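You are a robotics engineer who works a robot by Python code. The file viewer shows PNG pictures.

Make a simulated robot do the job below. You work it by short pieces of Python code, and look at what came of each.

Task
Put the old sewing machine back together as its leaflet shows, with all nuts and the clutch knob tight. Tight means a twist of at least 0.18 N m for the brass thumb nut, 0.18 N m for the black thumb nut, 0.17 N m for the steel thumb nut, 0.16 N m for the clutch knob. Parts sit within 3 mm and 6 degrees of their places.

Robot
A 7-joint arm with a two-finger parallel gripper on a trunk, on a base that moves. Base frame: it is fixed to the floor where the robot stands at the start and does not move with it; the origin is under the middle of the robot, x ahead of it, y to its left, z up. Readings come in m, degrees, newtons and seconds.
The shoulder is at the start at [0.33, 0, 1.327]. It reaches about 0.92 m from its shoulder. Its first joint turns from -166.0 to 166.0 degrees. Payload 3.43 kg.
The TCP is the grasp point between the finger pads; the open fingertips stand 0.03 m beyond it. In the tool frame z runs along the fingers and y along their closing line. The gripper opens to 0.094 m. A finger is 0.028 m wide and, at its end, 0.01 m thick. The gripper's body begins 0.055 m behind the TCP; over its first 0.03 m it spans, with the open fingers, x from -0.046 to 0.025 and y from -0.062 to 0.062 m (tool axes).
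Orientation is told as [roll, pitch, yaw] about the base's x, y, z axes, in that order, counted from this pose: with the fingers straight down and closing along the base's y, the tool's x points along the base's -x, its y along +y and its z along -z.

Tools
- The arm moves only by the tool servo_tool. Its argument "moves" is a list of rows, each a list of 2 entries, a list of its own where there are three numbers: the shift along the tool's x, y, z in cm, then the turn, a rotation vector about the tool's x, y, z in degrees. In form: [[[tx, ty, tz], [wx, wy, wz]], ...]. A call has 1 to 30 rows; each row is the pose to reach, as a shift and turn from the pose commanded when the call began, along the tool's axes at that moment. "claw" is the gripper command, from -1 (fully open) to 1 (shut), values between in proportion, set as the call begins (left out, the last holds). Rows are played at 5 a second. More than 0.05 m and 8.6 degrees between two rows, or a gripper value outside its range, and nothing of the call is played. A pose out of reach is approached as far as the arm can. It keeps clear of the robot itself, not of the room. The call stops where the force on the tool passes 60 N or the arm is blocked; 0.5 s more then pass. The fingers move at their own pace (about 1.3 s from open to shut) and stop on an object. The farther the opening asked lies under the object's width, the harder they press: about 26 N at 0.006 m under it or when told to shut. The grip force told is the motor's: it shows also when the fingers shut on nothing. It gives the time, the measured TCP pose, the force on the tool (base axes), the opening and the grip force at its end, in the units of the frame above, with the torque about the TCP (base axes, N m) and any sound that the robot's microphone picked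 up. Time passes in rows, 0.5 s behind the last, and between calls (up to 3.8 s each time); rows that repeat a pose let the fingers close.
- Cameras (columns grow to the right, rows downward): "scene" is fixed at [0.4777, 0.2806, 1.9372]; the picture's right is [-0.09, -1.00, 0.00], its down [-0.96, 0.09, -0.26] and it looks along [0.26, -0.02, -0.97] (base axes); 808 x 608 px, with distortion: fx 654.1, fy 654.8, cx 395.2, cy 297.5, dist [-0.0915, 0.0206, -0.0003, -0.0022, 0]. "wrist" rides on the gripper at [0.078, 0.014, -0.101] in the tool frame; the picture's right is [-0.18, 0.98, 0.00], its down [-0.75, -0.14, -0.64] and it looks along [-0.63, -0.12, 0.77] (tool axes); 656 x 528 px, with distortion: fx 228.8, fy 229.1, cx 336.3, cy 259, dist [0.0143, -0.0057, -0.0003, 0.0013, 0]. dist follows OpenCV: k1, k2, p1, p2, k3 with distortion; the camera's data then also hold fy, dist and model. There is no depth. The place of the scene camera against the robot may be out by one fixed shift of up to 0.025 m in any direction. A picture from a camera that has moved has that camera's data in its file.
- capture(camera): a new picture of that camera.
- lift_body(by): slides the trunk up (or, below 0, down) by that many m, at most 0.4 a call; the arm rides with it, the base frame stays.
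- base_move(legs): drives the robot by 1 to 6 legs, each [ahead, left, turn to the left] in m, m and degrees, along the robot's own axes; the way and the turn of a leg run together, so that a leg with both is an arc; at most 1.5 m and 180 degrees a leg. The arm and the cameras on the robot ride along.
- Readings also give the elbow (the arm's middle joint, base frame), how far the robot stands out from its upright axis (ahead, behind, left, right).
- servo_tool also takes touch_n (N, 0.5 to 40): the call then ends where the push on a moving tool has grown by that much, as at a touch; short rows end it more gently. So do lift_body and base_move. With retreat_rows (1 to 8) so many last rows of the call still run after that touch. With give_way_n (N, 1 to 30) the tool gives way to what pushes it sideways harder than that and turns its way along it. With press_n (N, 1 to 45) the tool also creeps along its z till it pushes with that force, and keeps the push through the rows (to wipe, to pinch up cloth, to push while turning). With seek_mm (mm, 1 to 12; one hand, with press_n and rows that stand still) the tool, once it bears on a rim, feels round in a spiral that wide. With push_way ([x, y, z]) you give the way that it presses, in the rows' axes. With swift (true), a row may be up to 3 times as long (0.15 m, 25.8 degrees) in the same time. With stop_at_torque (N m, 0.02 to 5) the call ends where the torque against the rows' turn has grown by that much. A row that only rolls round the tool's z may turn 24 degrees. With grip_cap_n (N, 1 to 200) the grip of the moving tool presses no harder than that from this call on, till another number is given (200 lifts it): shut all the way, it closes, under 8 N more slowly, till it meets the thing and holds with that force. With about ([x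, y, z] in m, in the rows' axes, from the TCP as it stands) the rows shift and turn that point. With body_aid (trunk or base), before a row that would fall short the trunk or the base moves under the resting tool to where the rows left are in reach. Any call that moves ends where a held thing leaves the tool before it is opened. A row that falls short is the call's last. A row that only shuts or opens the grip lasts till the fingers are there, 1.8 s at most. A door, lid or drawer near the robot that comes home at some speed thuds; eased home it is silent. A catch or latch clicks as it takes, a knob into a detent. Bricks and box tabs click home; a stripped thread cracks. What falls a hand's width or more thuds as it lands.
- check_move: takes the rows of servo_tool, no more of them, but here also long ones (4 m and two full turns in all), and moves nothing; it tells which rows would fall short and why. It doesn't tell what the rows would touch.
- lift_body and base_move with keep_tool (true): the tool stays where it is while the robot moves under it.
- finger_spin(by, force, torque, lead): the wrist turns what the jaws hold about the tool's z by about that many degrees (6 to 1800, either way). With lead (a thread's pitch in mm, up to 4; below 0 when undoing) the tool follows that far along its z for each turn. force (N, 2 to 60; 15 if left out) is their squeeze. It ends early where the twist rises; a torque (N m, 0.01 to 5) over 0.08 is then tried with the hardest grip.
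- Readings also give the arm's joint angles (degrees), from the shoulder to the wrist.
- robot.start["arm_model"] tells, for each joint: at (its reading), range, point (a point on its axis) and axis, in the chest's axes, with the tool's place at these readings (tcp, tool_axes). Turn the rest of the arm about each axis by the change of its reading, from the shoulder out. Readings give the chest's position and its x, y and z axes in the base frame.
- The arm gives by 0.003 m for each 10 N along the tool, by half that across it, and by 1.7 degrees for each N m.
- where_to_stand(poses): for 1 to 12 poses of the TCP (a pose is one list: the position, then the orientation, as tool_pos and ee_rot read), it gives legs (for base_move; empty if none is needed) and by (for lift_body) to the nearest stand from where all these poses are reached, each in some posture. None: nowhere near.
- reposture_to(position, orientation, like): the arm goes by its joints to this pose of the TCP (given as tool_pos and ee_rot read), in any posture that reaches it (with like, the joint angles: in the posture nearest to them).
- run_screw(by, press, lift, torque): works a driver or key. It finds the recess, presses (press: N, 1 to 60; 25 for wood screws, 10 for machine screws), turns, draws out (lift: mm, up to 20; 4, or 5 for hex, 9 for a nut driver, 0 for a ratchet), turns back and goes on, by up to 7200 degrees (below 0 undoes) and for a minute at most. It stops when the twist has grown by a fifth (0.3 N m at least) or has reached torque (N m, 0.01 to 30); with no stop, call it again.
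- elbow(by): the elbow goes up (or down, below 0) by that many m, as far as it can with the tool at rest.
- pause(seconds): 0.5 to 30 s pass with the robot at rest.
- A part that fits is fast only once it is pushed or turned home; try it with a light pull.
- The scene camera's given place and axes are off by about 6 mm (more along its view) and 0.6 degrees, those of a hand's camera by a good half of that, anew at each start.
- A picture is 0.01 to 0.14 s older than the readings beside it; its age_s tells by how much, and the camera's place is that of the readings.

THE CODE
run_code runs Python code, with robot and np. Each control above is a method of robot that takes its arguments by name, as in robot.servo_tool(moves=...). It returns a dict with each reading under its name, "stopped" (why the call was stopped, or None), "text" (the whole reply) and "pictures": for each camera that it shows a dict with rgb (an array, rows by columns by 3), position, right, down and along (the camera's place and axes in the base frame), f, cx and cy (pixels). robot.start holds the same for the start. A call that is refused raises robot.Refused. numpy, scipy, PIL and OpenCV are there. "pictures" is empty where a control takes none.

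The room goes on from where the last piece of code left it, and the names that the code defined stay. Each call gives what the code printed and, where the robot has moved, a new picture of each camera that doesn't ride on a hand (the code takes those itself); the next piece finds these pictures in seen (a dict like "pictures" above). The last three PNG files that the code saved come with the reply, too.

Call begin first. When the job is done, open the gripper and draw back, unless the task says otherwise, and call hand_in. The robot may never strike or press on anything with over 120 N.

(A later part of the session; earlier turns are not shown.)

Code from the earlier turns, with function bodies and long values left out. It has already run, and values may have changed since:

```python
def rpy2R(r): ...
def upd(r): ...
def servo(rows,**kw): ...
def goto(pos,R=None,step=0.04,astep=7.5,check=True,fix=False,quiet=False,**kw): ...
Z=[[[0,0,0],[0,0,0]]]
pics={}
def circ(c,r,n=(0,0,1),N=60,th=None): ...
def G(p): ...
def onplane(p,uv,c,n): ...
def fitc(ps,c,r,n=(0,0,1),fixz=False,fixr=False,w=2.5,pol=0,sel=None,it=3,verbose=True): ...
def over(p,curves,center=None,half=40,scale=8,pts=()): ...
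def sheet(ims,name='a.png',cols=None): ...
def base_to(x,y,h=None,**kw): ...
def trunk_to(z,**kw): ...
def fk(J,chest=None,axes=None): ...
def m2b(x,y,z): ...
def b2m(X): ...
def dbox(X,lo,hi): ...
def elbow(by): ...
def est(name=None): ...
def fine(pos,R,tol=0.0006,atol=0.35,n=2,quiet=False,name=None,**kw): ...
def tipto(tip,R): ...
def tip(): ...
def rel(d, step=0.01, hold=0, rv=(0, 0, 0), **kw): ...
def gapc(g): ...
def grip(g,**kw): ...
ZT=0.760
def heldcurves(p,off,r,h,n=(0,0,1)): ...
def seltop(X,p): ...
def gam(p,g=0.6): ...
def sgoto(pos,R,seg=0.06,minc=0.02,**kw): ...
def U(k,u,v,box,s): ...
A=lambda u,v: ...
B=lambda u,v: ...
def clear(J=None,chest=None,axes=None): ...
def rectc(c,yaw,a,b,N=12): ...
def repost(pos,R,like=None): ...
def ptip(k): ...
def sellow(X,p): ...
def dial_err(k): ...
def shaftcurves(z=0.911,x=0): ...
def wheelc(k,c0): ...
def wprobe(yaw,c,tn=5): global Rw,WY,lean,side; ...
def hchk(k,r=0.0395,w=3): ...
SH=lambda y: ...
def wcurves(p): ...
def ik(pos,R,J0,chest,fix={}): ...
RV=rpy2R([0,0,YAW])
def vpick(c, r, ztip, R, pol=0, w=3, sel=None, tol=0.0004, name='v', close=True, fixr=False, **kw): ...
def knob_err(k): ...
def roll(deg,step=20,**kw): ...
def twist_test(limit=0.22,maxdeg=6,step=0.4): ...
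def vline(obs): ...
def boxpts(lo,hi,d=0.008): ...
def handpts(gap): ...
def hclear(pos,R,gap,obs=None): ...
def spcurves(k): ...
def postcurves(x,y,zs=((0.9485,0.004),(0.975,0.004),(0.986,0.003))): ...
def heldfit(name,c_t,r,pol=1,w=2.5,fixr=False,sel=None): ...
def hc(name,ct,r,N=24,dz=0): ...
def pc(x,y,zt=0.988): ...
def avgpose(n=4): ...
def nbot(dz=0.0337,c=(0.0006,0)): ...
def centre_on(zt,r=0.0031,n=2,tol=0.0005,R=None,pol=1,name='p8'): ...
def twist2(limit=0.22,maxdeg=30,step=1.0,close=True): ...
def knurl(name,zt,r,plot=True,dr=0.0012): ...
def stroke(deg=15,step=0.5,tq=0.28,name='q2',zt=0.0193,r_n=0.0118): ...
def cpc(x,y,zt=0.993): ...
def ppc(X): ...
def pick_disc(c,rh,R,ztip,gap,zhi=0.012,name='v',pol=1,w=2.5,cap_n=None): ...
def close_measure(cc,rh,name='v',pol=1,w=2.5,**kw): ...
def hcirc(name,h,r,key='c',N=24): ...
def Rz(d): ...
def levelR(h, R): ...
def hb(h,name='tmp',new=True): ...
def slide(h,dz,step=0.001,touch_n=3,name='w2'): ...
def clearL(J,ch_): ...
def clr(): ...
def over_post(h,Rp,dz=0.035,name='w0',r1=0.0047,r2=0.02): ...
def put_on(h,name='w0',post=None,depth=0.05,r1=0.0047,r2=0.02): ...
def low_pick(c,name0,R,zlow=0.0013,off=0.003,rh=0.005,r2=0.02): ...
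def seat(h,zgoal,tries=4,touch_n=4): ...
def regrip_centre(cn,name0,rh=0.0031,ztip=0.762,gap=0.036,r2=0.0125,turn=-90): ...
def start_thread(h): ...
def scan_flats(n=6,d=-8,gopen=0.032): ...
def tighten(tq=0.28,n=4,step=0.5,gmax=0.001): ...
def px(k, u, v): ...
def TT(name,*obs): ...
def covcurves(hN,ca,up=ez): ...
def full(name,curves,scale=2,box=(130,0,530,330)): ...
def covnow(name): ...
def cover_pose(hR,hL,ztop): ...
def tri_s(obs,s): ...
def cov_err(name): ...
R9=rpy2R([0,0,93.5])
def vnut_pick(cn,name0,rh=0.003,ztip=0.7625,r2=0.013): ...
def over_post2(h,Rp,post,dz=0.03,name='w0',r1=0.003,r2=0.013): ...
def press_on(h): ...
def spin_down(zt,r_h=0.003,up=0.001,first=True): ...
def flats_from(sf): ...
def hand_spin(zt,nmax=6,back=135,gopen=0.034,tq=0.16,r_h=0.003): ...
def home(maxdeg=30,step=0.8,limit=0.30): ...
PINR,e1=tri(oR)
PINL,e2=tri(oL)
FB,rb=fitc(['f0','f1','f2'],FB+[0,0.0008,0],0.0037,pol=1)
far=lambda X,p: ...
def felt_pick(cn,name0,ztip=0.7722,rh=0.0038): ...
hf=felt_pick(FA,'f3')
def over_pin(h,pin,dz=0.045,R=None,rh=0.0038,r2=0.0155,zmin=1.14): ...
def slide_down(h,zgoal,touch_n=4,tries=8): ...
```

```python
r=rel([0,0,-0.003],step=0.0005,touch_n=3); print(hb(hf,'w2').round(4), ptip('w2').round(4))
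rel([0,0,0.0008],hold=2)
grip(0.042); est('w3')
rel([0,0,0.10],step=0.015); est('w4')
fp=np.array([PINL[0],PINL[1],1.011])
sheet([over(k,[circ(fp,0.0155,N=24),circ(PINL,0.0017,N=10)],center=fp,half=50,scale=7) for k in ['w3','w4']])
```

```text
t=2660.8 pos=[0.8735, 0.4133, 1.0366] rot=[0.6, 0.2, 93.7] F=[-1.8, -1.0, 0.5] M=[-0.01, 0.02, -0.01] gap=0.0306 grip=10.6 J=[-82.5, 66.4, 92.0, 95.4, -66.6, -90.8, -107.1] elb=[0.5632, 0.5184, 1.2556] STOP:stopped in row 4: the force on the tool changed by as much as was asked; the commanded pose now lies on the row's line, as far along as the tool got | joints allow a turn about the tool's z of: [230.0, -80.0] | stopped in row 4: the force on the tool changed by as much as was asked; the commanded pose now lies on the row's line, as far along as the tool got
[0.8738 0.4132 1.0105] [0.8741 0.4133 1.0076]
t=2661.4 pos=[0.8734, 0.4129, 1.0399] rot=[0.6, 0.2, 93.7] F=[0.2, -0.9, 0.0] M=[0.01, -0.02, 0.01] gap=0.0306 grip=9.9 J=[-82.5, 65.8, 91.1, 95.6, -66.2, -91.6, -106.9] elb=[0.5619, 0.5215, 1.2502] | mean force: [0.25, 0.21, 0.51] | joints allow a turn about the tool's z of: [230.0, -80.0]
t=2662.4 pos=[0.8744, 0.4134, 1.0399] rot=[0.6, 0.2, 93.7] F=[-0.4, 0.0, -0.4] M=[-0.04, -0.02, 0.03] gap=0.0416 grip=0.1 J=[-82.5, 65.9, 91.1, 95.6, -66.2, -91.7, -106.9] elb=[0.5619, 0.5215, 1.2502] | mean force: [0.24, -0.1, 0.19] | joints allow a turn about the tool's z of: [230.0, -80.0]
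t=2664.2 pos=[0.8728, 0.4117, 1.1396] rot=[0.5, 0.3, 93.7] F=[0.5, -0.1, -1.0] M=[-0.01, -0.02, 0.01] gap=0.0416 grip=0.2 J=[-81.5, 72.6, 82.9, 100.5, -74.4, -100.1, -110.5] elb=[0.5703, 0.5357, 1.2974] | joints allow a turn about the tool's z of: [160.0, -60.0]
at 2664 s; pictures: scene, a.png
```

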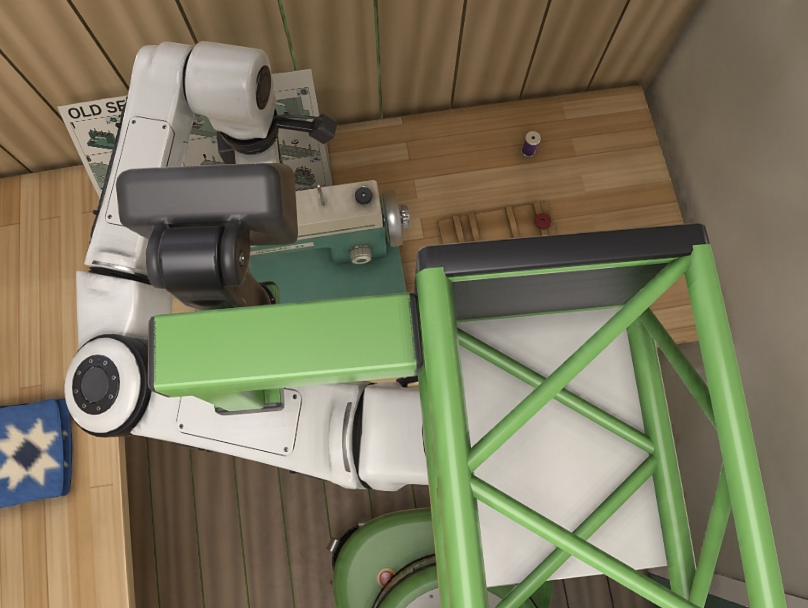

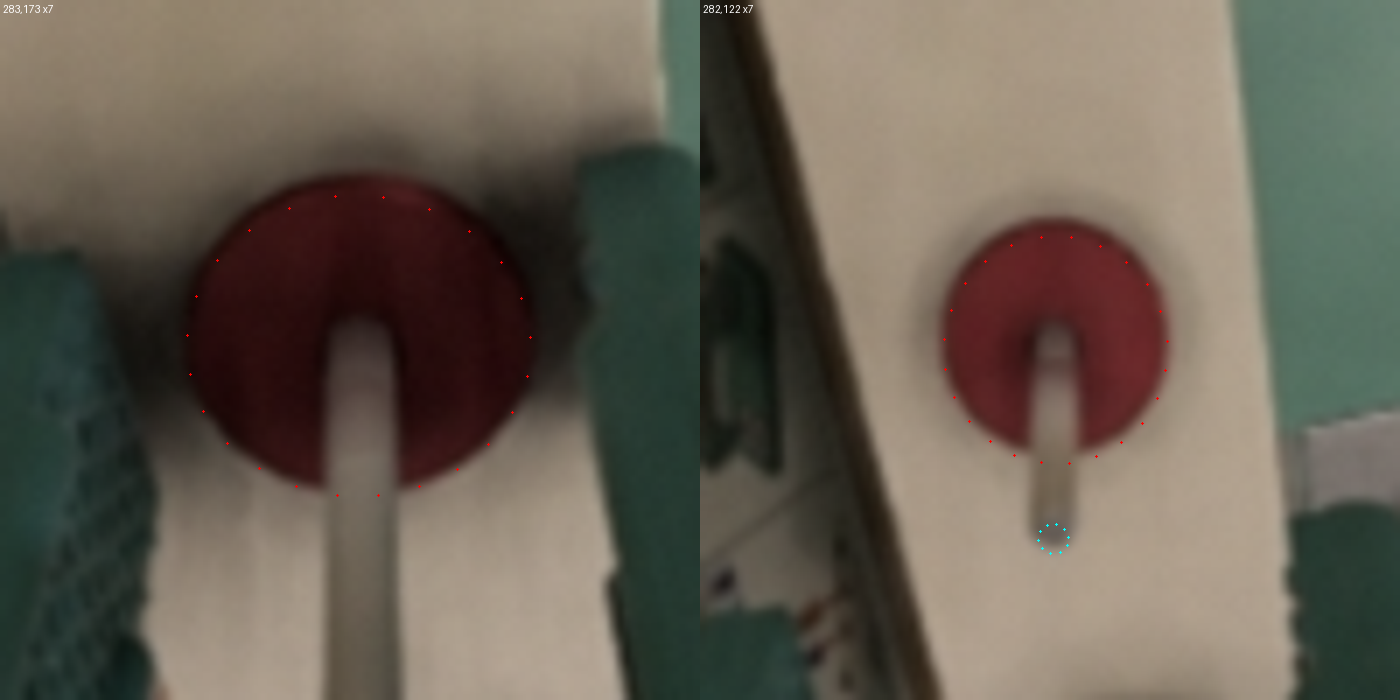

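```python
sgoto([0.885,0.30,1.14],rpy2R([0,0,60]))
base_to(0.17,0.02)
sgoto([0.907,-0.0435,1.06],RV)
sgoto([0.907,-0.0435,0.92],RV)
r=upd(robot.elbow(by=0.04)); grip(0.046)
sgoto([FB[0],FB[1],0.822],RV); est('f3'); print(ptip('f3'))
FB[2]=0.778
FB,rb=fitc(['f3'],FB,0.0037,pol=1,fixz=True)
sheet([over('f3',[circ(FB,rb,N=12),circ(FB,0.0152,N=24),circ(FB-[0,0,0.003],0.0152,N=24)],center=FB,half=55,scale=8)])
```

```text
t=2666.2 pos=[0.8839, 0.2993, 1.1396] rot=[0.3, 0.0, 60.3] F=[0.3, -0.1, 0.2] M=[0.02, -0.02, -0.03] gap=0.0416 grip=0.1 J=[-70.4, 73.6, 85.8, 107.4, -75.4, -98.9, -95.9] elb=[0.6373, 0.5118, 1.3067] | joints allow a turn about the tool's z of: [140.0, -80.0]
{'mach': 0.148, 'leaf': 0.221, 'back': 0.186, 'right': 0.485, 'table': 0.46}
t=2667.7 pos=[0.9029, 0.1254, 1.1394] rot=[0.2, 0.1, 60.4] F=[0.6, -0.1, 0.1] M=[-0.01, -0.02, -0.02] gap=0.0416 grip=0.1 J=[-70.3, 73.6, 85.8, 107.3, -75.5, -98.9, -96.0] elb=[0.659, 0.3354, 1.3032]
[0.1671, 0.013, -0.2] [0.4977, 0.0143, 1.4058] [0.821, 0.45, 0.405, 0.332]
t=2671.0 pos=[0.9055, -0.0421, 1.0609] rot=[0.2, 0.2, 3.6] F=[0.7, -0.2, -0.4] M=[0.01, -0.01, -0.01] gap=0.0416 grip=0.0 J=[-48.8, 70.5, 95.5, 105.6, -69.7, -90.5, -61.3] elb=[0.7575, 0.2512, 1.2794] | joints allow a turn about the tool's z of: [240.0, -120.0]
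{'mach': 0.164, 'leaf': 0.258, 'back': 0.171, 'right': 0.238, 'table': 0.382}
t=2673.5 pos=[0.9083, -0.0431, 0.9212] rot=[-0.3, 0.2, 3.6] F=[0.0, -0.3, 1.0] M=[-0.07, 0.01, 0.01] gap=0.0416 grip=0.1 J=[-48.6, 59.8, 105.0, 92.2, -58.8, -78.2, -54.7] elb=[0.7334, 0.2261, 1.2138] | joints allow a turn about the tool's z of: [240.0, -160.0]
{'mach': 0.1, 'leaf': 0.217, 'back': 0.171, 'right': 0.237, 'table': 0.24}
t=2674.9 pos=[0.9083, -0.0431, 0.921] rot=[-0.2, 0.2, 3.6] F=[0.5, 0.4, -0.4] M=[0.0, 0.01, -0.02] gap=0.0459 grip=0.1 J=[-45.0, 67.2, 111.9, 91.5, -65.4, -70.4, -59.0] elb=[0.7596, 0.2263, 1.252] | mean force: [0.27, 0.13, 0.35] | joints allow a turn about the tool's z of: [240.0, -160.0]
t=2676.7 pos=[0.9089, -0.0442, 0.8203] rot=[0.2, -0.3, 3.5] F=[-0.9, -0.7, 0.0] M=[0.02, 0.0, 0.01] gap=0.0459 grip=0.0 J=[-41.4, 58.7, 115.7, 76.8, -60.9, -61.4, -54.1] elb=[0.7508, 0.1917, 1.1998] | joints allow a turn about the tool's z of: [230.0, -160.0]
{'mach': 0.083, 'leaf': 0.21, 'back': 0.174, 'right': 0.235, 'table': 0.141}
[ 0.9083 -0.0445  0.7908]
c [ 0.9072 -0.0446  0.778 ] dia 7.52 med res 0.08 [72]
at 2677 s; pictures: scene, a.png
```

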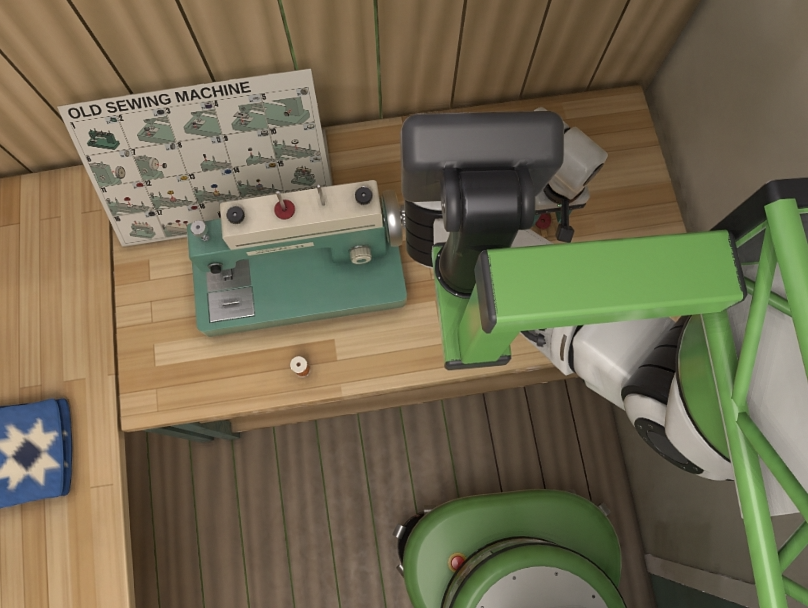

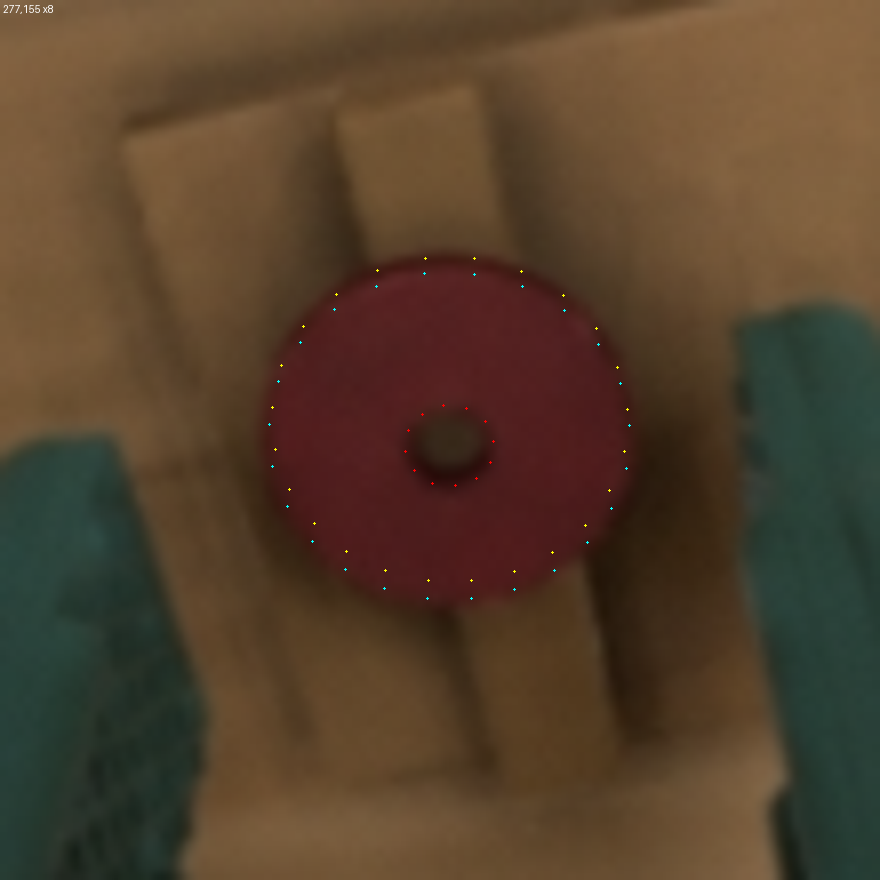

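```python
hf2=felt_pick(FB,'f3')
```

```text
c [ 0.9072 -0.0446  0.778 ] dia 7.51 med res 0.08 [72]
[ -1.1  -0.1 -17.6]
t=2678.4 pos=[0.9073, -0.0427, 0.8047] rot=[0.2, -0.3, 3.6] F=[0.0, 0.2, -0.4] M=[0.02, 0.0, 0.0] gap=0.0459 grip=0.1 J=[-41.0, 56.9, 115.8, 74.0, -60.2, -59.9, -52.9] elb=[0.7473, 0.183, 1.1884] | mean force: [0.34, -0.18, -0.27] | joints allow a turn about the tool's z of: [230.0, -160.0]
in tool [-0.41 -0.97 25.95] tip above goal 1.8 0.078
in tool [-0.4  -0.91 24.64] tip above goal 0.4 0.078
t=2680.8 pos=[0.9069, -0.0438, 0.8012] rot=[0.2, -0.3, 3.5] F=[1.2, 0.0, 1.2] M=[0.0, 0.02, -0.03] gap=0.0311 grip=10.2 J=[-40.7, 56.7, 115.6, 73.5, -60.2, -59.8, -52.6] elb=[0.7495, 0.1839, 1.1904] | mean force: [-0.03, 0.03, 0.34] | joints allow a turn about the tool's z of: [230.0, -160.0]
c [ 0.9064 -0.0429  0.778 ] dia 7.42 med res 0.07 [64]
{'c': array([0.001 , 0.0004, 0.0231]), 'n': array([-0.0044,  0.0039, -1.    ]), 'r': 0.0037, 'b': array([0.0011, 0.0003, 0.0411])}
t=2682.0 pos=[0.9065, -0.0419, 0.8309] rot=[0.2, -0.3, 3.5] F=[-0.1, 0.0, -0.2] M=[0.03, 0.0, 0.02] gap=0.0309 grip=12.6 J=[-42.4, 59.2, 115.0, 79.0, -60.5, -63.0, -54.7] elb=[0.7543, 0.1963, 1.203] | joints allow a turn about the tool's z of: [230.0, -160.0]
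at 2682 s; pictures: scene, a.png
```

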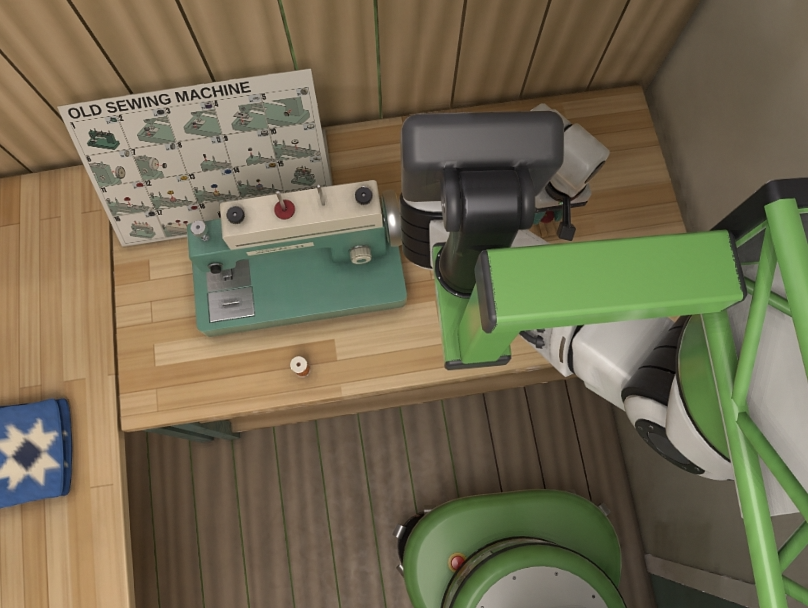

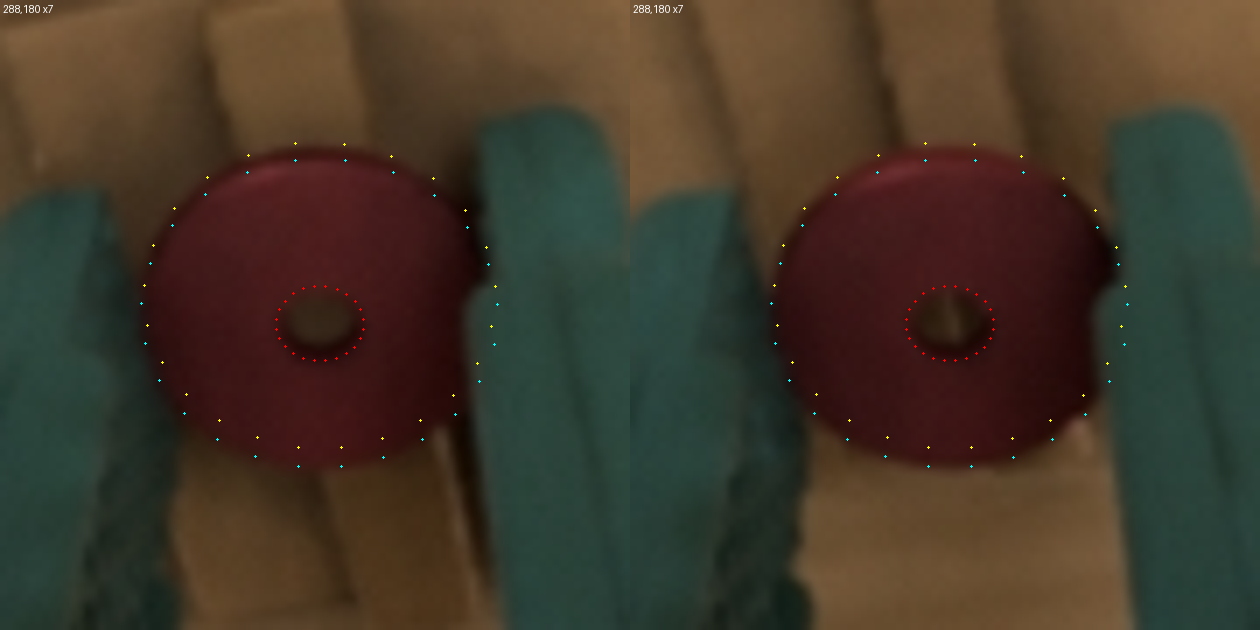

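```python
hf2['c']=heldfit('v2',[0.0003,0.0003,0.024],0.0038); hf2['b']=hf2['c']-hf2['n']*0.003
sgoto([0.905,-0.04,0.96],RV)
upd(robot.elbow(by=-0.04))
sgoto([0.895,0.06,1.145],rpy2R([0,0,60]))
base_to(0.15,0.17)
over_pin(hf2,PINR)
```

```text
v2 held c (tool mm) [ 0.43  0.31 24.  ] dia 7.04
t=2684.4 pos=[0.9056, -0.0386, 0.9601] rot=[0.3, 0.1, 3.5] F=[-0.2, -0.1, -0.1] M=[-0.02, 0.0, -0.04] gap=0.0309 grip=12.7 J=[-46.2, 71.1, 110.3, 96.8, -67.8, -73.5, -61.0] elb=[0.7624, 0.2401, 1.2731] | joints allow a turn about the tool's z of: [240.0, -150.0]
{'mach': 0.146, 'leaf': 0.234, 'back': 0.171, 'right': 0.242, 'table': 0.28}
t=2688.6 pos=[0.8943, 0.0578, 1.1436] rot=[0.1, 0.0, 59.9] F=[-0.7, 0.4, 0.0] M=[-0.04, 0.0, -0.02] gap=0.0309 grip=13.0 J=[-63.4, 74.7, 87.1, 111.7, -76.8, -98.3, -107.0] elb=[0.692, 0.317, 1.3125] | joints allow a turn about the tool's z of: [130.0, -70.0]
{'mach': 0.185, 'leaf': 0.289, 'back': 0.182, 'right': 0.31, 'table': 0.463}
t=2690.6 pos=[0.8772, 0.2147, 1.1439] rot=[0.3, -0.1, 59.8] F=[0.4, 0.2, 0.9] M=[0.03, 0.0, 0.0] gap=0.0309 grip=12.6 J=[-63.2, 74.8, 87.1, 111.6, -76.8, -98.4, -107.0] elb=[0.6757, 0.4722, 1.3088]
[0.1466, 0.1703, -0.3] [0.4812, 0.1705, 1.407] [0.824, 0.45, 0.384, 0.327]
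t=2693.9 pos=[0.8761, 0.3531, 1.1427] rot=[0.2, -0.2, 93.6] F=[0.8, 0.7, 0.3] M=[0.0, -0.01, -0.02] gap=0.0309 grip=13.1 J=[-78.4, 73.9, 84.9, 103.9, -75.4, -98.7, -117.4] elb=[0.592, 0.5119, 1.3079] | joints allow a turn about the tool's z of: [130.0, -60.0]
{'mach': 0.147, 'leaf': 0.22, 'back': 0.201, 'right': 0.466, 'table': 0.462}
t=2694.3 pos=[0.8809, 0.3554, 1.1429] rot=[0.2, -0.2, 93.5] F=[-0.9, -0.5, 1.0] M=[-0.01, 0.0, -0.01] gap=0.0309 grip=12.7 J=[-78.0, 73.9, 84.8, 103.1, -75.4, -98.6, -117.0] elb=[0.5916, 0.5098, 1.3094] | joints allow a turn about the tool's z of: [130.0, -60.0]
c [0.8817 0.3547 1.119 ] dia 8.45 med res 0.07 [33]
held shift mm [ 0.17 -0.17 -0.  ]
at 2694 s; pictures: scene, a.png
```

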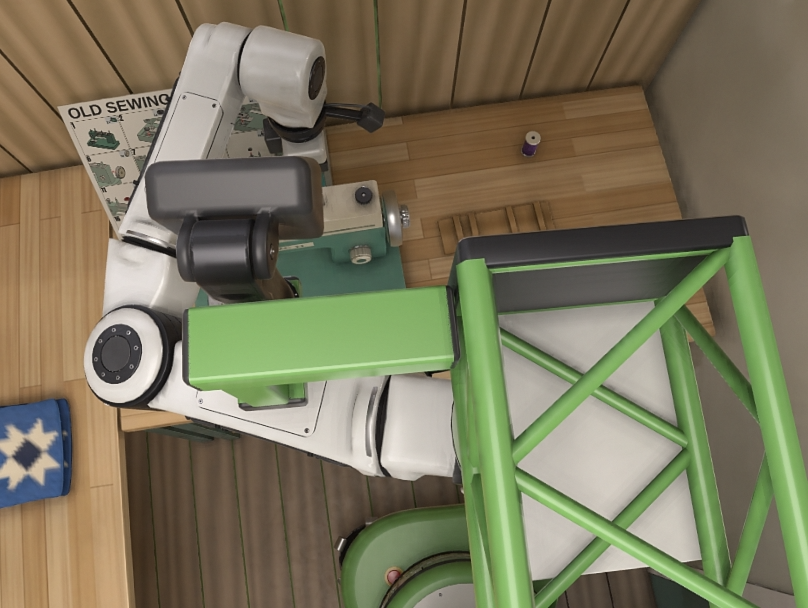

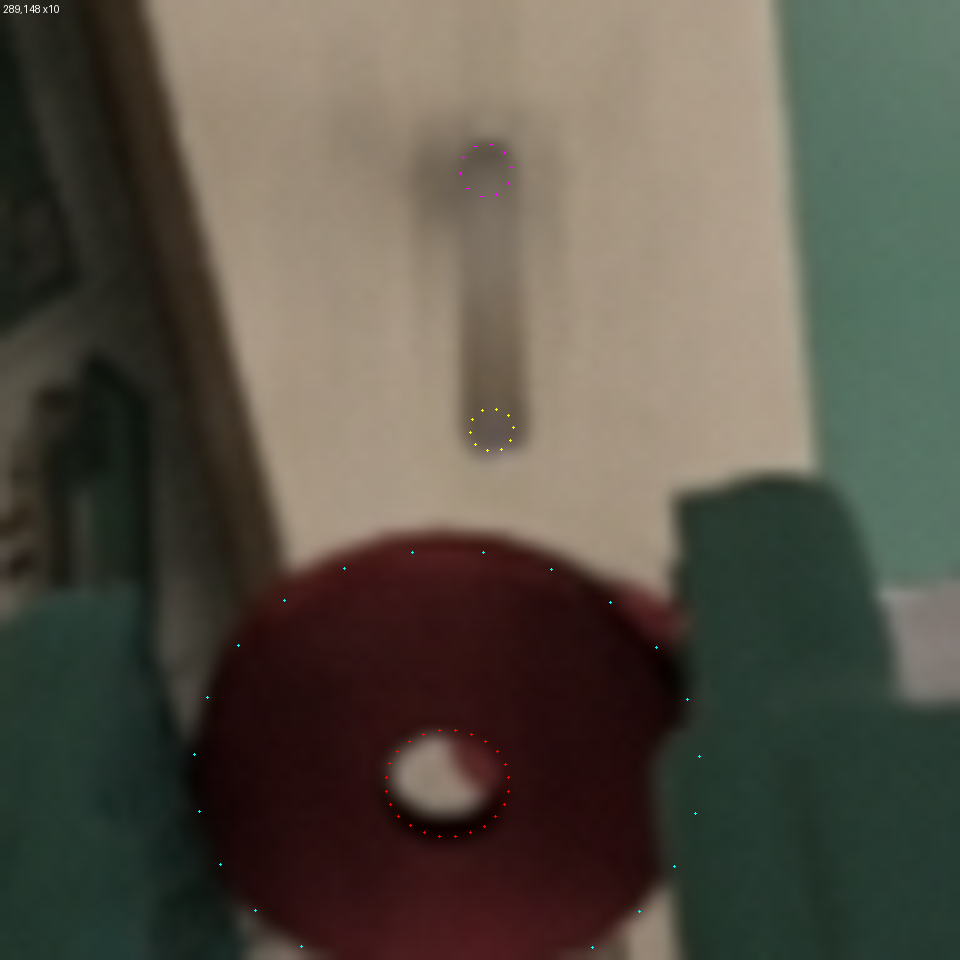

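```python
put_on(hf2,'w0',post=PINR,depth=0.014,r1=0.0038,r2=0.0155)
```

```text
e [ -3.4  -1.1 -41.3]
t=2696.7 pos=[0.8782, 0.3532, 1.1019] rot=[0.2, -0.3, 93.5] F=[0.1, -0.3, -0.6] M=[0.03, 0.0, 0.03] gap=0.0309 grip=12.3 J=[-79.1, 70.3, 88.0, 102.5, -71.1, -96.2, -115.8] elb=[0.5846, 0.504, 1.2839] | mean force: [0.25, 0.13, -0.27] | joints allow a turn about the tool's z of: [160.0, -60.0]
bottom [0.8783 0.3534 1.075 ] e [-0.2  0.2 -5.2]
t=2698.3 pos=[0.8778, 0.3534, 1.099] rot=[0.2, -0.2, 93.5] F=[-1.0, -2.3, 1.0] M=[-0.04, 0.01, 0.0] gap=0.0309 grip=12.4 J=[-79.1, 70.6, 88.8, 102.4, -71.3, -95.3, -116.0] elb=[0.5859, 0.505, 1.2823] STOP:stopped in row 6: the force on the tool changed by as much as was asked; the commanded pose now lies on the row's line, as far along as the tool got | joints allow a turn about the tool's z of: [170.0, -60.0] | stopped in row 6: the force on the tool changed by as much as was asked; the commanded pose now lies on the row's line, as far along as the tool got
bottom [0.8779 0.353  1.0714]
at 2698 s; pictures: scene, a.png
```

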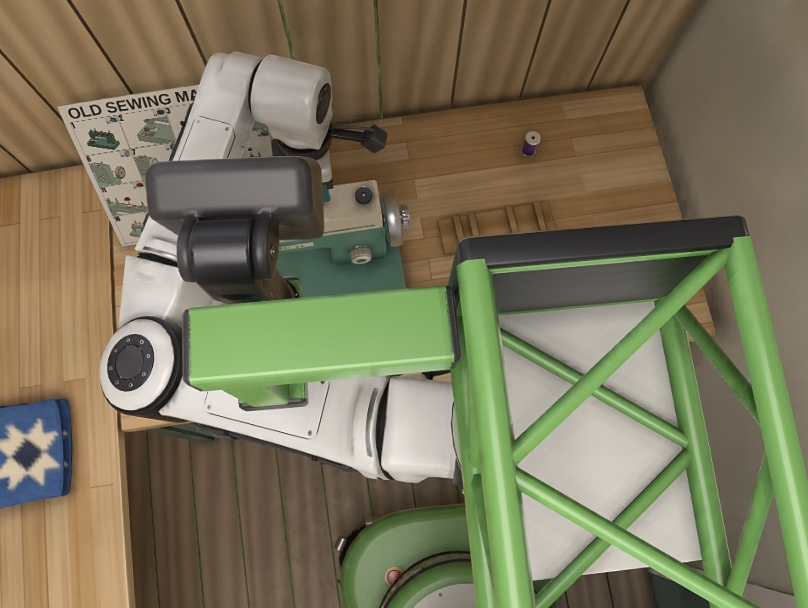

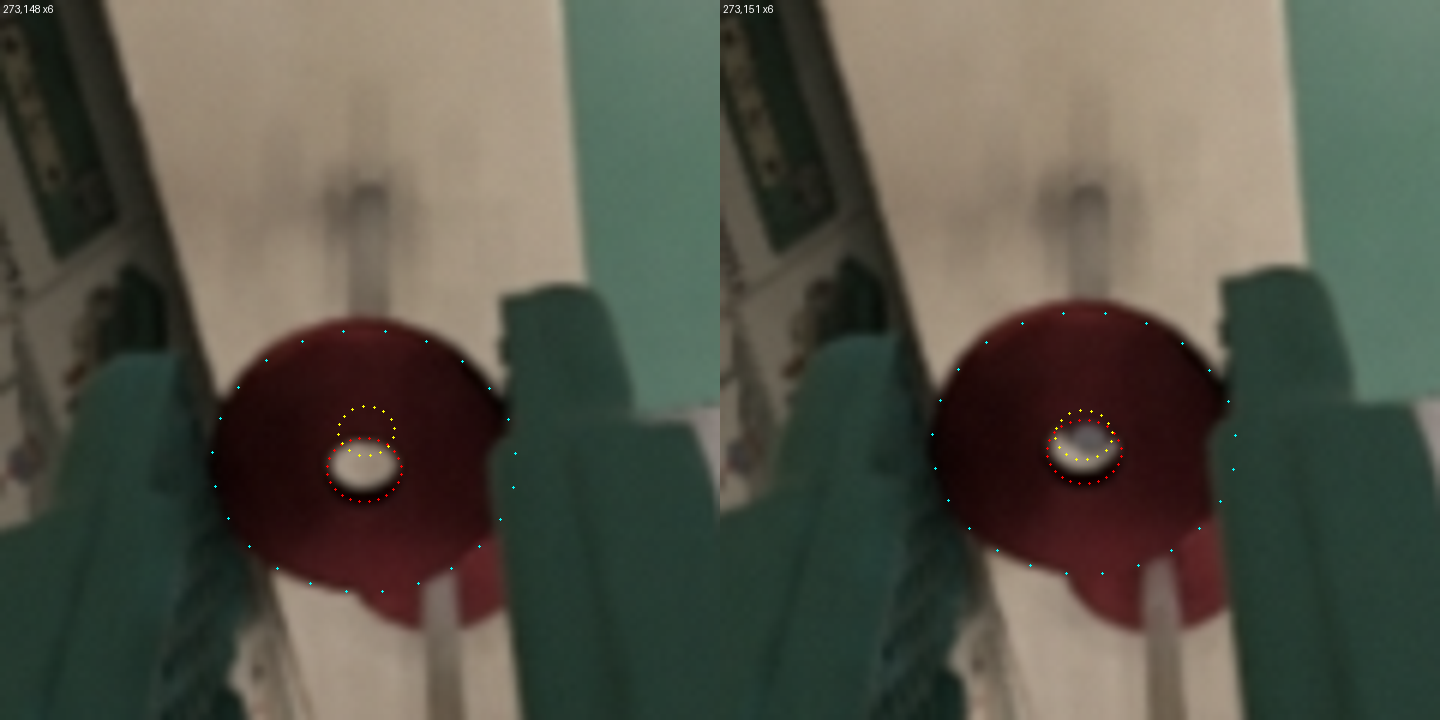

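```python
b=slide_down(hf2,1.0128)
sheet([over('w2',[hcirc('w2',hf2,0.0038),hcirc('w2',hf2,0.0155),circ(PINR,0.0017,N=10)],center=PINR-[0,0,0.04],half=60,scale=8)])
```

```text
bottom [0.8779 0.353  1.0714] F [-0.67 -2.02  0.4 ]
t=2699.9 pos=[0.8771, 0.3527, 1.0995] rot=[0.2, -0.2, 93.5] F=[-1.1, -1.4, 1.6] M=[-0.05, 0.07, 0.02] gap=0.0309 grip=12.7 J=[-79.1, 70.0, 88.1, 102.4, -70.9, -96.1, -115.7] elb=[0.5847, 0.5026, 1.2816] | mean force: [-0.79, -1.01, 1.04] | joints allow a turn about the tool's z of: [170.0, -60.0]
t=2704.1 pos=[0.8765, 0.3524, 1.0803] rot=[0.1, -0.3, 93.4] F=[-1.0, -2.8, 1.7] M=[-0.09, 0.03, -0.03] gap=0.0309 grip=12.9 J=[-79.3, 68.5, 89.6, 101.7, -68.7, -94.8, -115.1] elb=[0.5865, 0.5002, 1.2741] | joints allow a turn about the tool's z of: [180.0, -70.0]
bottom [0.8772 0.3523 1.053 ] F [-0.72 -3.06  1.16]
t=2705.7 pos=[0.8764, 0.3525, 1.0798] rot=[0.1, -0.3, 93.5] F=[-0.1, -1.3, 1.2] M=[-0.08, 0.04, 0.01] gap=0.0309 grip=12.3 J=[-79.3, 68.4, 89.7, 101.8, -68.6, -94.8, -115.2] elb=[0.5818, 0.5028, 1.2722] | mean force: [-1.04, -1.59, 0.47] | joints allow a turn about the tool's z of: [180.0, -70.0]
t=2710.0 pos=[0.8769, 0.3532, 1.0587] rot=[0.1, -0.3, 93.5] F=[0.7, -0.9, -0.6] M=[-0.05, 0.0, 0.01] gap=0.0309 grip=12.6 J=[-79.6, 66.7, 91.1, 100.7, -66.6, -93.4, -114.3] elb=[0.5798, 0.494, 1.2578] | joints allow a turn about the tool's z of: [190.0, -70.0]
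bottom [0.8775 0.3526 1.032 ] F [-0.18 -0.48  0.04]
t=2715.2 pos=[0.8769, 0.3533, 1.0407] rot=[0.1, -0.3, 93.5] F=[-0.6, -0.8, 0.3] M=[-0.01, 0.05, 0.0] gap=0.0309 grip=12.8 J=[-79.7, 65.6, 92.9, 99.3, -65.2, -91.4, -113.7] elb=[0.5763, 0.4947, 1.2535] | joints allow a turn about the tool's z of: [200.0, -70.0]
final bottom [0.8779 0.353  1.0132]
at 2715 s; pictures: scene, a.png
```

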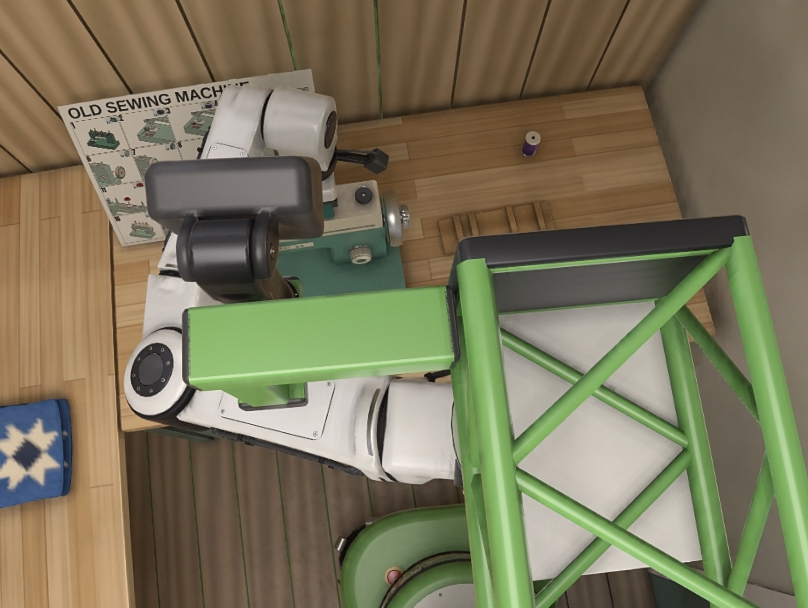

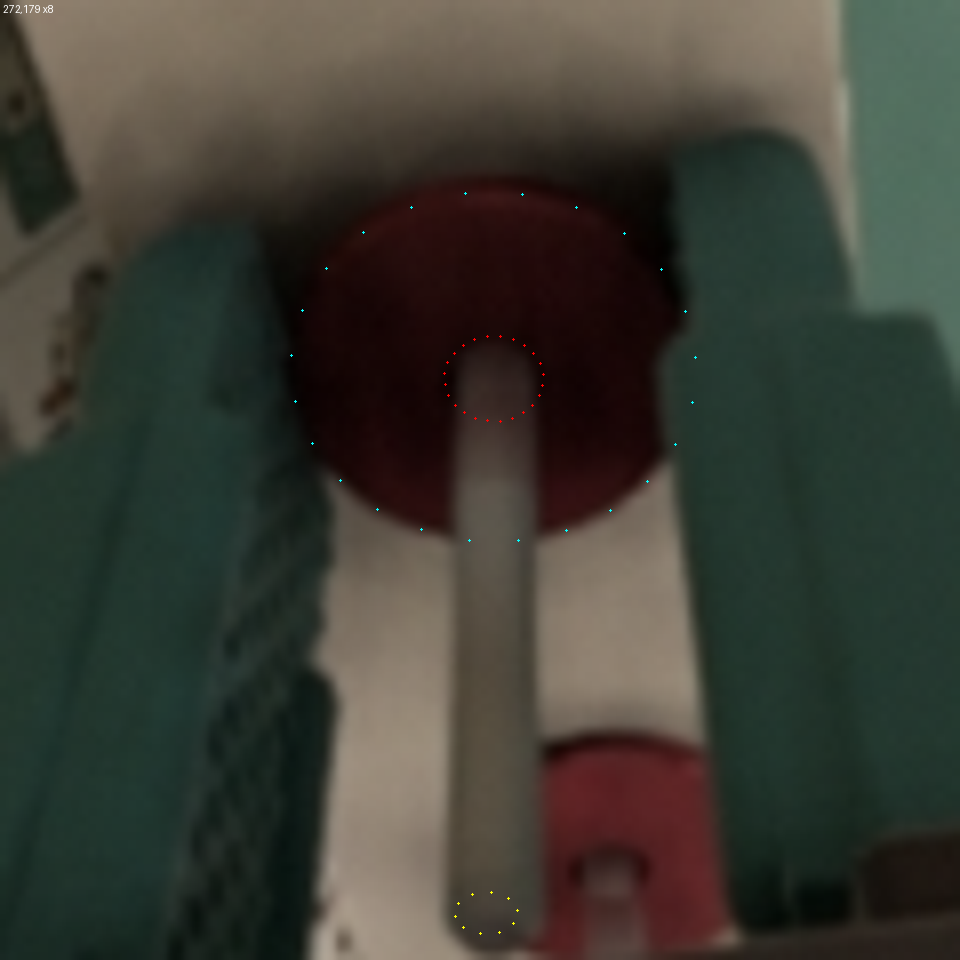

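```python
r=rel([0,0,-0.002],step=0.0005,hold=2,touch_n=3); print(hb(hf2,'w2').round(4), ptip('w2').round(4))
grip(0.042); est('w3')
rel([0,0,0.10],step=0.015); est('w4')
fp=np.array([PINR[0],PINR[1],1.011]); fl=np.array([PINL[0],PINL[1],1.011])
sheet([over(k,[circ(fp,0.0155,N=24),circ(PINR,0.0017,N=10),circ(fl,0.0155,N=24)],center=(fp+fl)/2,half=70,scale=5) for k in ['w3','w4']])
```

```text
t=2716.6 pos=[0.8764, 0.3531, 1.0375] rot=[0.1, -0.3, 93.5] F=[-1.4, -1.3, 0.6] M=[-0.03, 0.0, -0.03] gap=0.0309 grip=12.4 J=[-79.7, 65.5, 93.0, 99.2, -65.1, -91.3, -113.6] elb=[0.5805, 0.4923, 1.2545] | mean force: [-0.28, -0.33, 0.16] | joints allow a turn about the tool's z of: [200.0, -70.0]
[0.8774 0.3531 1.0107] [0.8777 0.3536 1.0077]
t=2717.8 pos=[0.8767, 0.3535, 1.0375] rot=[0.0, -0.3, 93.5] F=[-0.1, 1.0, 1.0] M=[0.06, -0.04, 0.04] gap=0.0423 grip=0.4 J=[-79.7, 65.5, 93.0, 99.2, -65.0, -91.3, -113.6] elb=[0.5805, 0.4923, 1.2545] | mean force: [-0.28, 0.12, 0.88] | joints allow a turn about the tool's z of: [200.0, -70.0]
t=2719.5 pos=[0.877, 0.3516, 1.1376] rot=[0.1, -0.3, 93.5] F=[-0.1, 0.0, -0.7] M=[0.02, 0.0, 0.0] gap=0.0419 grip=0.0 J=[-78.4, 72.2, 84.3, 104.2, -73.6, -99.8, -117.1] elb=[0.5924, 0.5084, 1.2986] | joints allow a turn about the tool's z of: [150.0, -60.0]
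at 2720 s; pictures: scene, a.png
```

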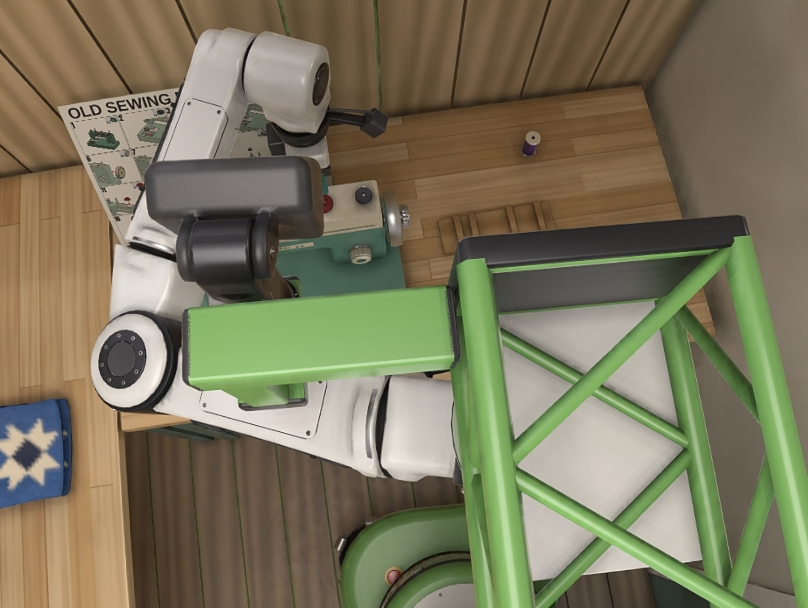

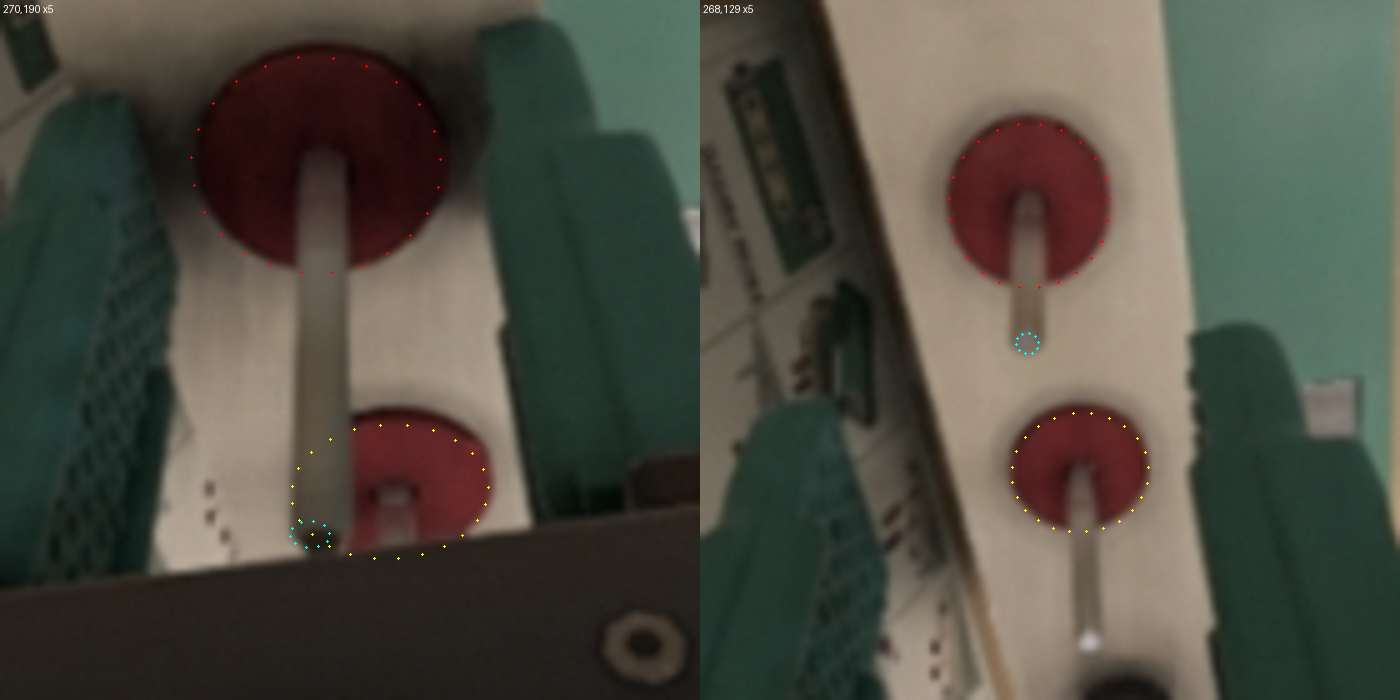

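```python
sgoto([0.885,0.30,1.14],rpy2R([0,0,60]))
base_to(0.22,0.02)
RS=Rz(3.5)@rpy2R([0,-8,0]); print(RS[:,2])
sgoto([0.99,-0.0436,1.04],RS)
grip(0.06,grip_cap_n=200)
sgoto([1.02,-0.0436,0.88],RS); est('g0')
SP=np.array([1.0682,-0.0436,0.811])
sheet([over('g0',[circ(SP,0.0037,N=12),circ(SP,0.016,N=24),circ([SP[0],SP[1],ZT],0.016,N=24)],center=SP-[0,0,0.02],half=55,scale=8)])
```

```text
t=2721.6 pos=[0.8865, 0.3004, 1.139] rot=[0.2, 0.2, 60.4] F=[0.1, -0.5, 0.7] M=[-0.01, -0.03, 0.01] gap=0.0419 grip=0.1 J=[-72.4, 74.4, 86.6, 106.0, -75.9, -97.5, -92.8] elb=[0.6262, 0.4958, 1.3122] | joints allow a turn about the tool's z of: [130.0, -80.0]
{'mach': 0.149, 'leaf': 0.22, 'back': 0.187, 'right': 0.465, 'table': 0.46}
t=2723.4 pos=[0.9556, 0.1517, 1.1398] rot=[0.1, 0.1, 60.4] F=[0.6, 0.1, 0.3] M=[-0.06, 0.01, 0.02] gap=0.0419 grip=0.0 J=[-72.4, 74.4, 86.6, 106.0, -75.9, -97.5, -92.9] elb=[0.6947, 0.3502, 1.3131]
[0.2193, 0.0228, -0.3] [0.5495, 0.0232, 1.4086] [0.818, 0.45, 0.41, 0.327]
[ 0.1389  0.0085 -0.9903]
t=2727.6 pos=[0.9891, -0.0428, 1.0406] rot=[0.0, -7.7, 3.2] F=[0.1, -0.2, -0.5] M=[-0.01, 0.02, -0.04] gap=0.0419 grip=0.0 J=[-46.8, 70.5, 97.6, 103.4, -62.4, -84.0, -62.4] elb=[0.8155, 0.2484, 1.2819] | joints allow a turn about the tool's z of: [240.0, -140.0]
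{'mach': 0.151, 'leaf': 0.232, 'back': 0.114, 'right': 0.233, 'table': 0.36}
t=2728.3 pos=[0.9872, -0.043, 1.0396] rot=[0.0, -7.7, 3.2] F=[0.9, 0.6, 0.1] M=[0.01, -0.02, -0.02] gap=0.0603 grip=0.0 J=[-46.9, 70.4, 97.7, 103.5, -62.4, -84.0, -62.5] elb=[0.8155, 0.2484, 1.2819] | mean force: [-0.18, 0.11, 0.05] | joints allow a turn about the tool's z of: [240.0, -140.0]
t=2730.8 pos=[1.0208, -0.0438, 0.8801] rot=[0.1, -7.8, 3.2] F=[0.1, 0.3, 0.5] M=[0.02, -0.02, 0.04] gap=0.0603 grip=0.1 J=[-41.6, 58.2, 103.7, 79.9, -53.0, -68.2, -52.6] elb=[0.8021, 0.2038, 1.2039] | joints allow a turn about the tool's z of: [240.0, -150.0]
{'mach': 0.098, 'leaf': 0.185, 'back': 0.089, 'right': 0.227, 'table': 0.2}
at 2731 s; pictures: scene, a.png
```

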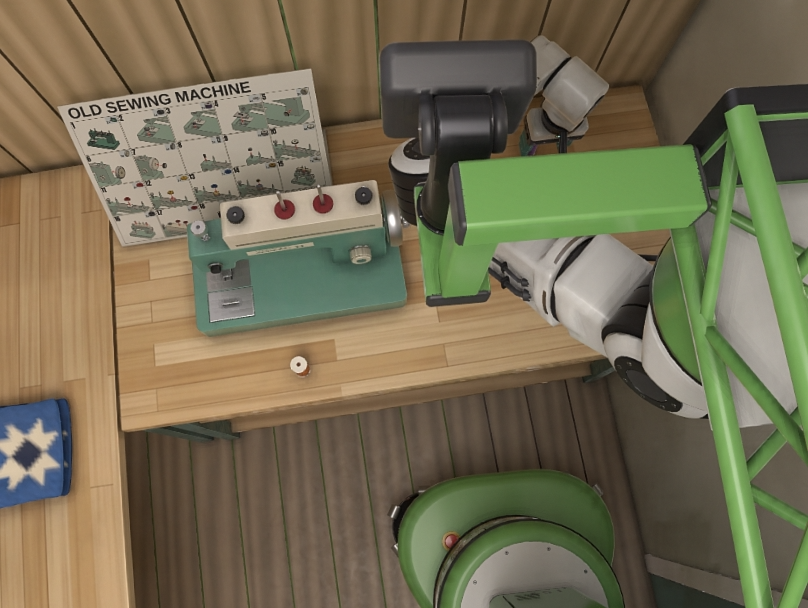

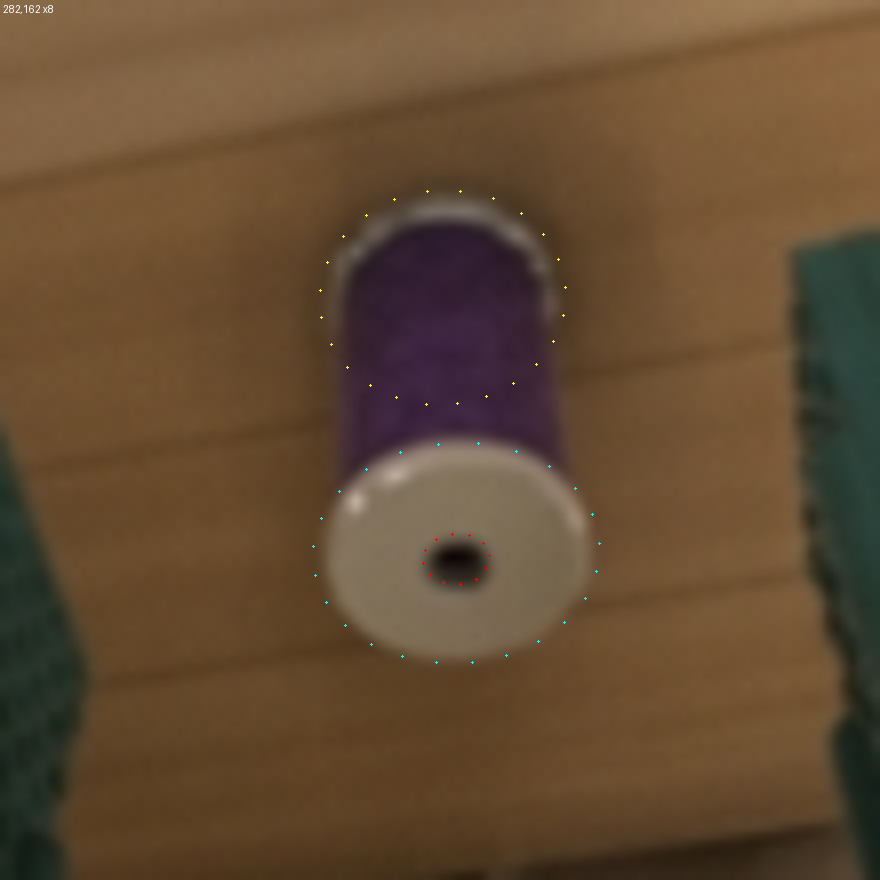

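```python
sgoto([1.0615,-0.0436,0.862],RS); est('g1')
SP,rs=fitc(['g0','g1'],SP,0.0037,pol=1)
SP2,rs2=fitc(['g0','g1'],SP,0.015,pol=-1,sel=far)
sheet([over(k,[circ(SP,rs,N=12),circ(SP,0.015,N=24),circ([SP[0],SP[1],ZT],0.015,N=24)],center=SP-[0,0,0.02],half=45,scale=8) for k in ['g0','g1']])
```

```text
t=2731.5 pos=[1.0609, -0.0439, 0.8626] rot=[0.1, -8.5, 3.6] F=[0.1, -0.1, 1.2] M=[-0.05, 0.01, -0.02] gap=0.0603 grip=0.1 J=[-35.6, 57.4, 100.4, 67.6, -55.5, -63.9, -46.6] elb=[0.8241, 0.1734, 1.2007] | joints allow a turn about the tool's z of: [220.0, -150.0]
{'mach': 0.105, 'leaf': 0.188, 'back': 0.055, 'right': 0.222, 'table': 0.182}
c [ 1.0635 -0.0433  0.8177] dia 6.44 med res 0.14 [72, 72]
c [ 1.0636 -0.0433  0.817 ] dia 28.4 med res 0.12 [36, 36]
at 2732 s; pictures: scene, a.png
```

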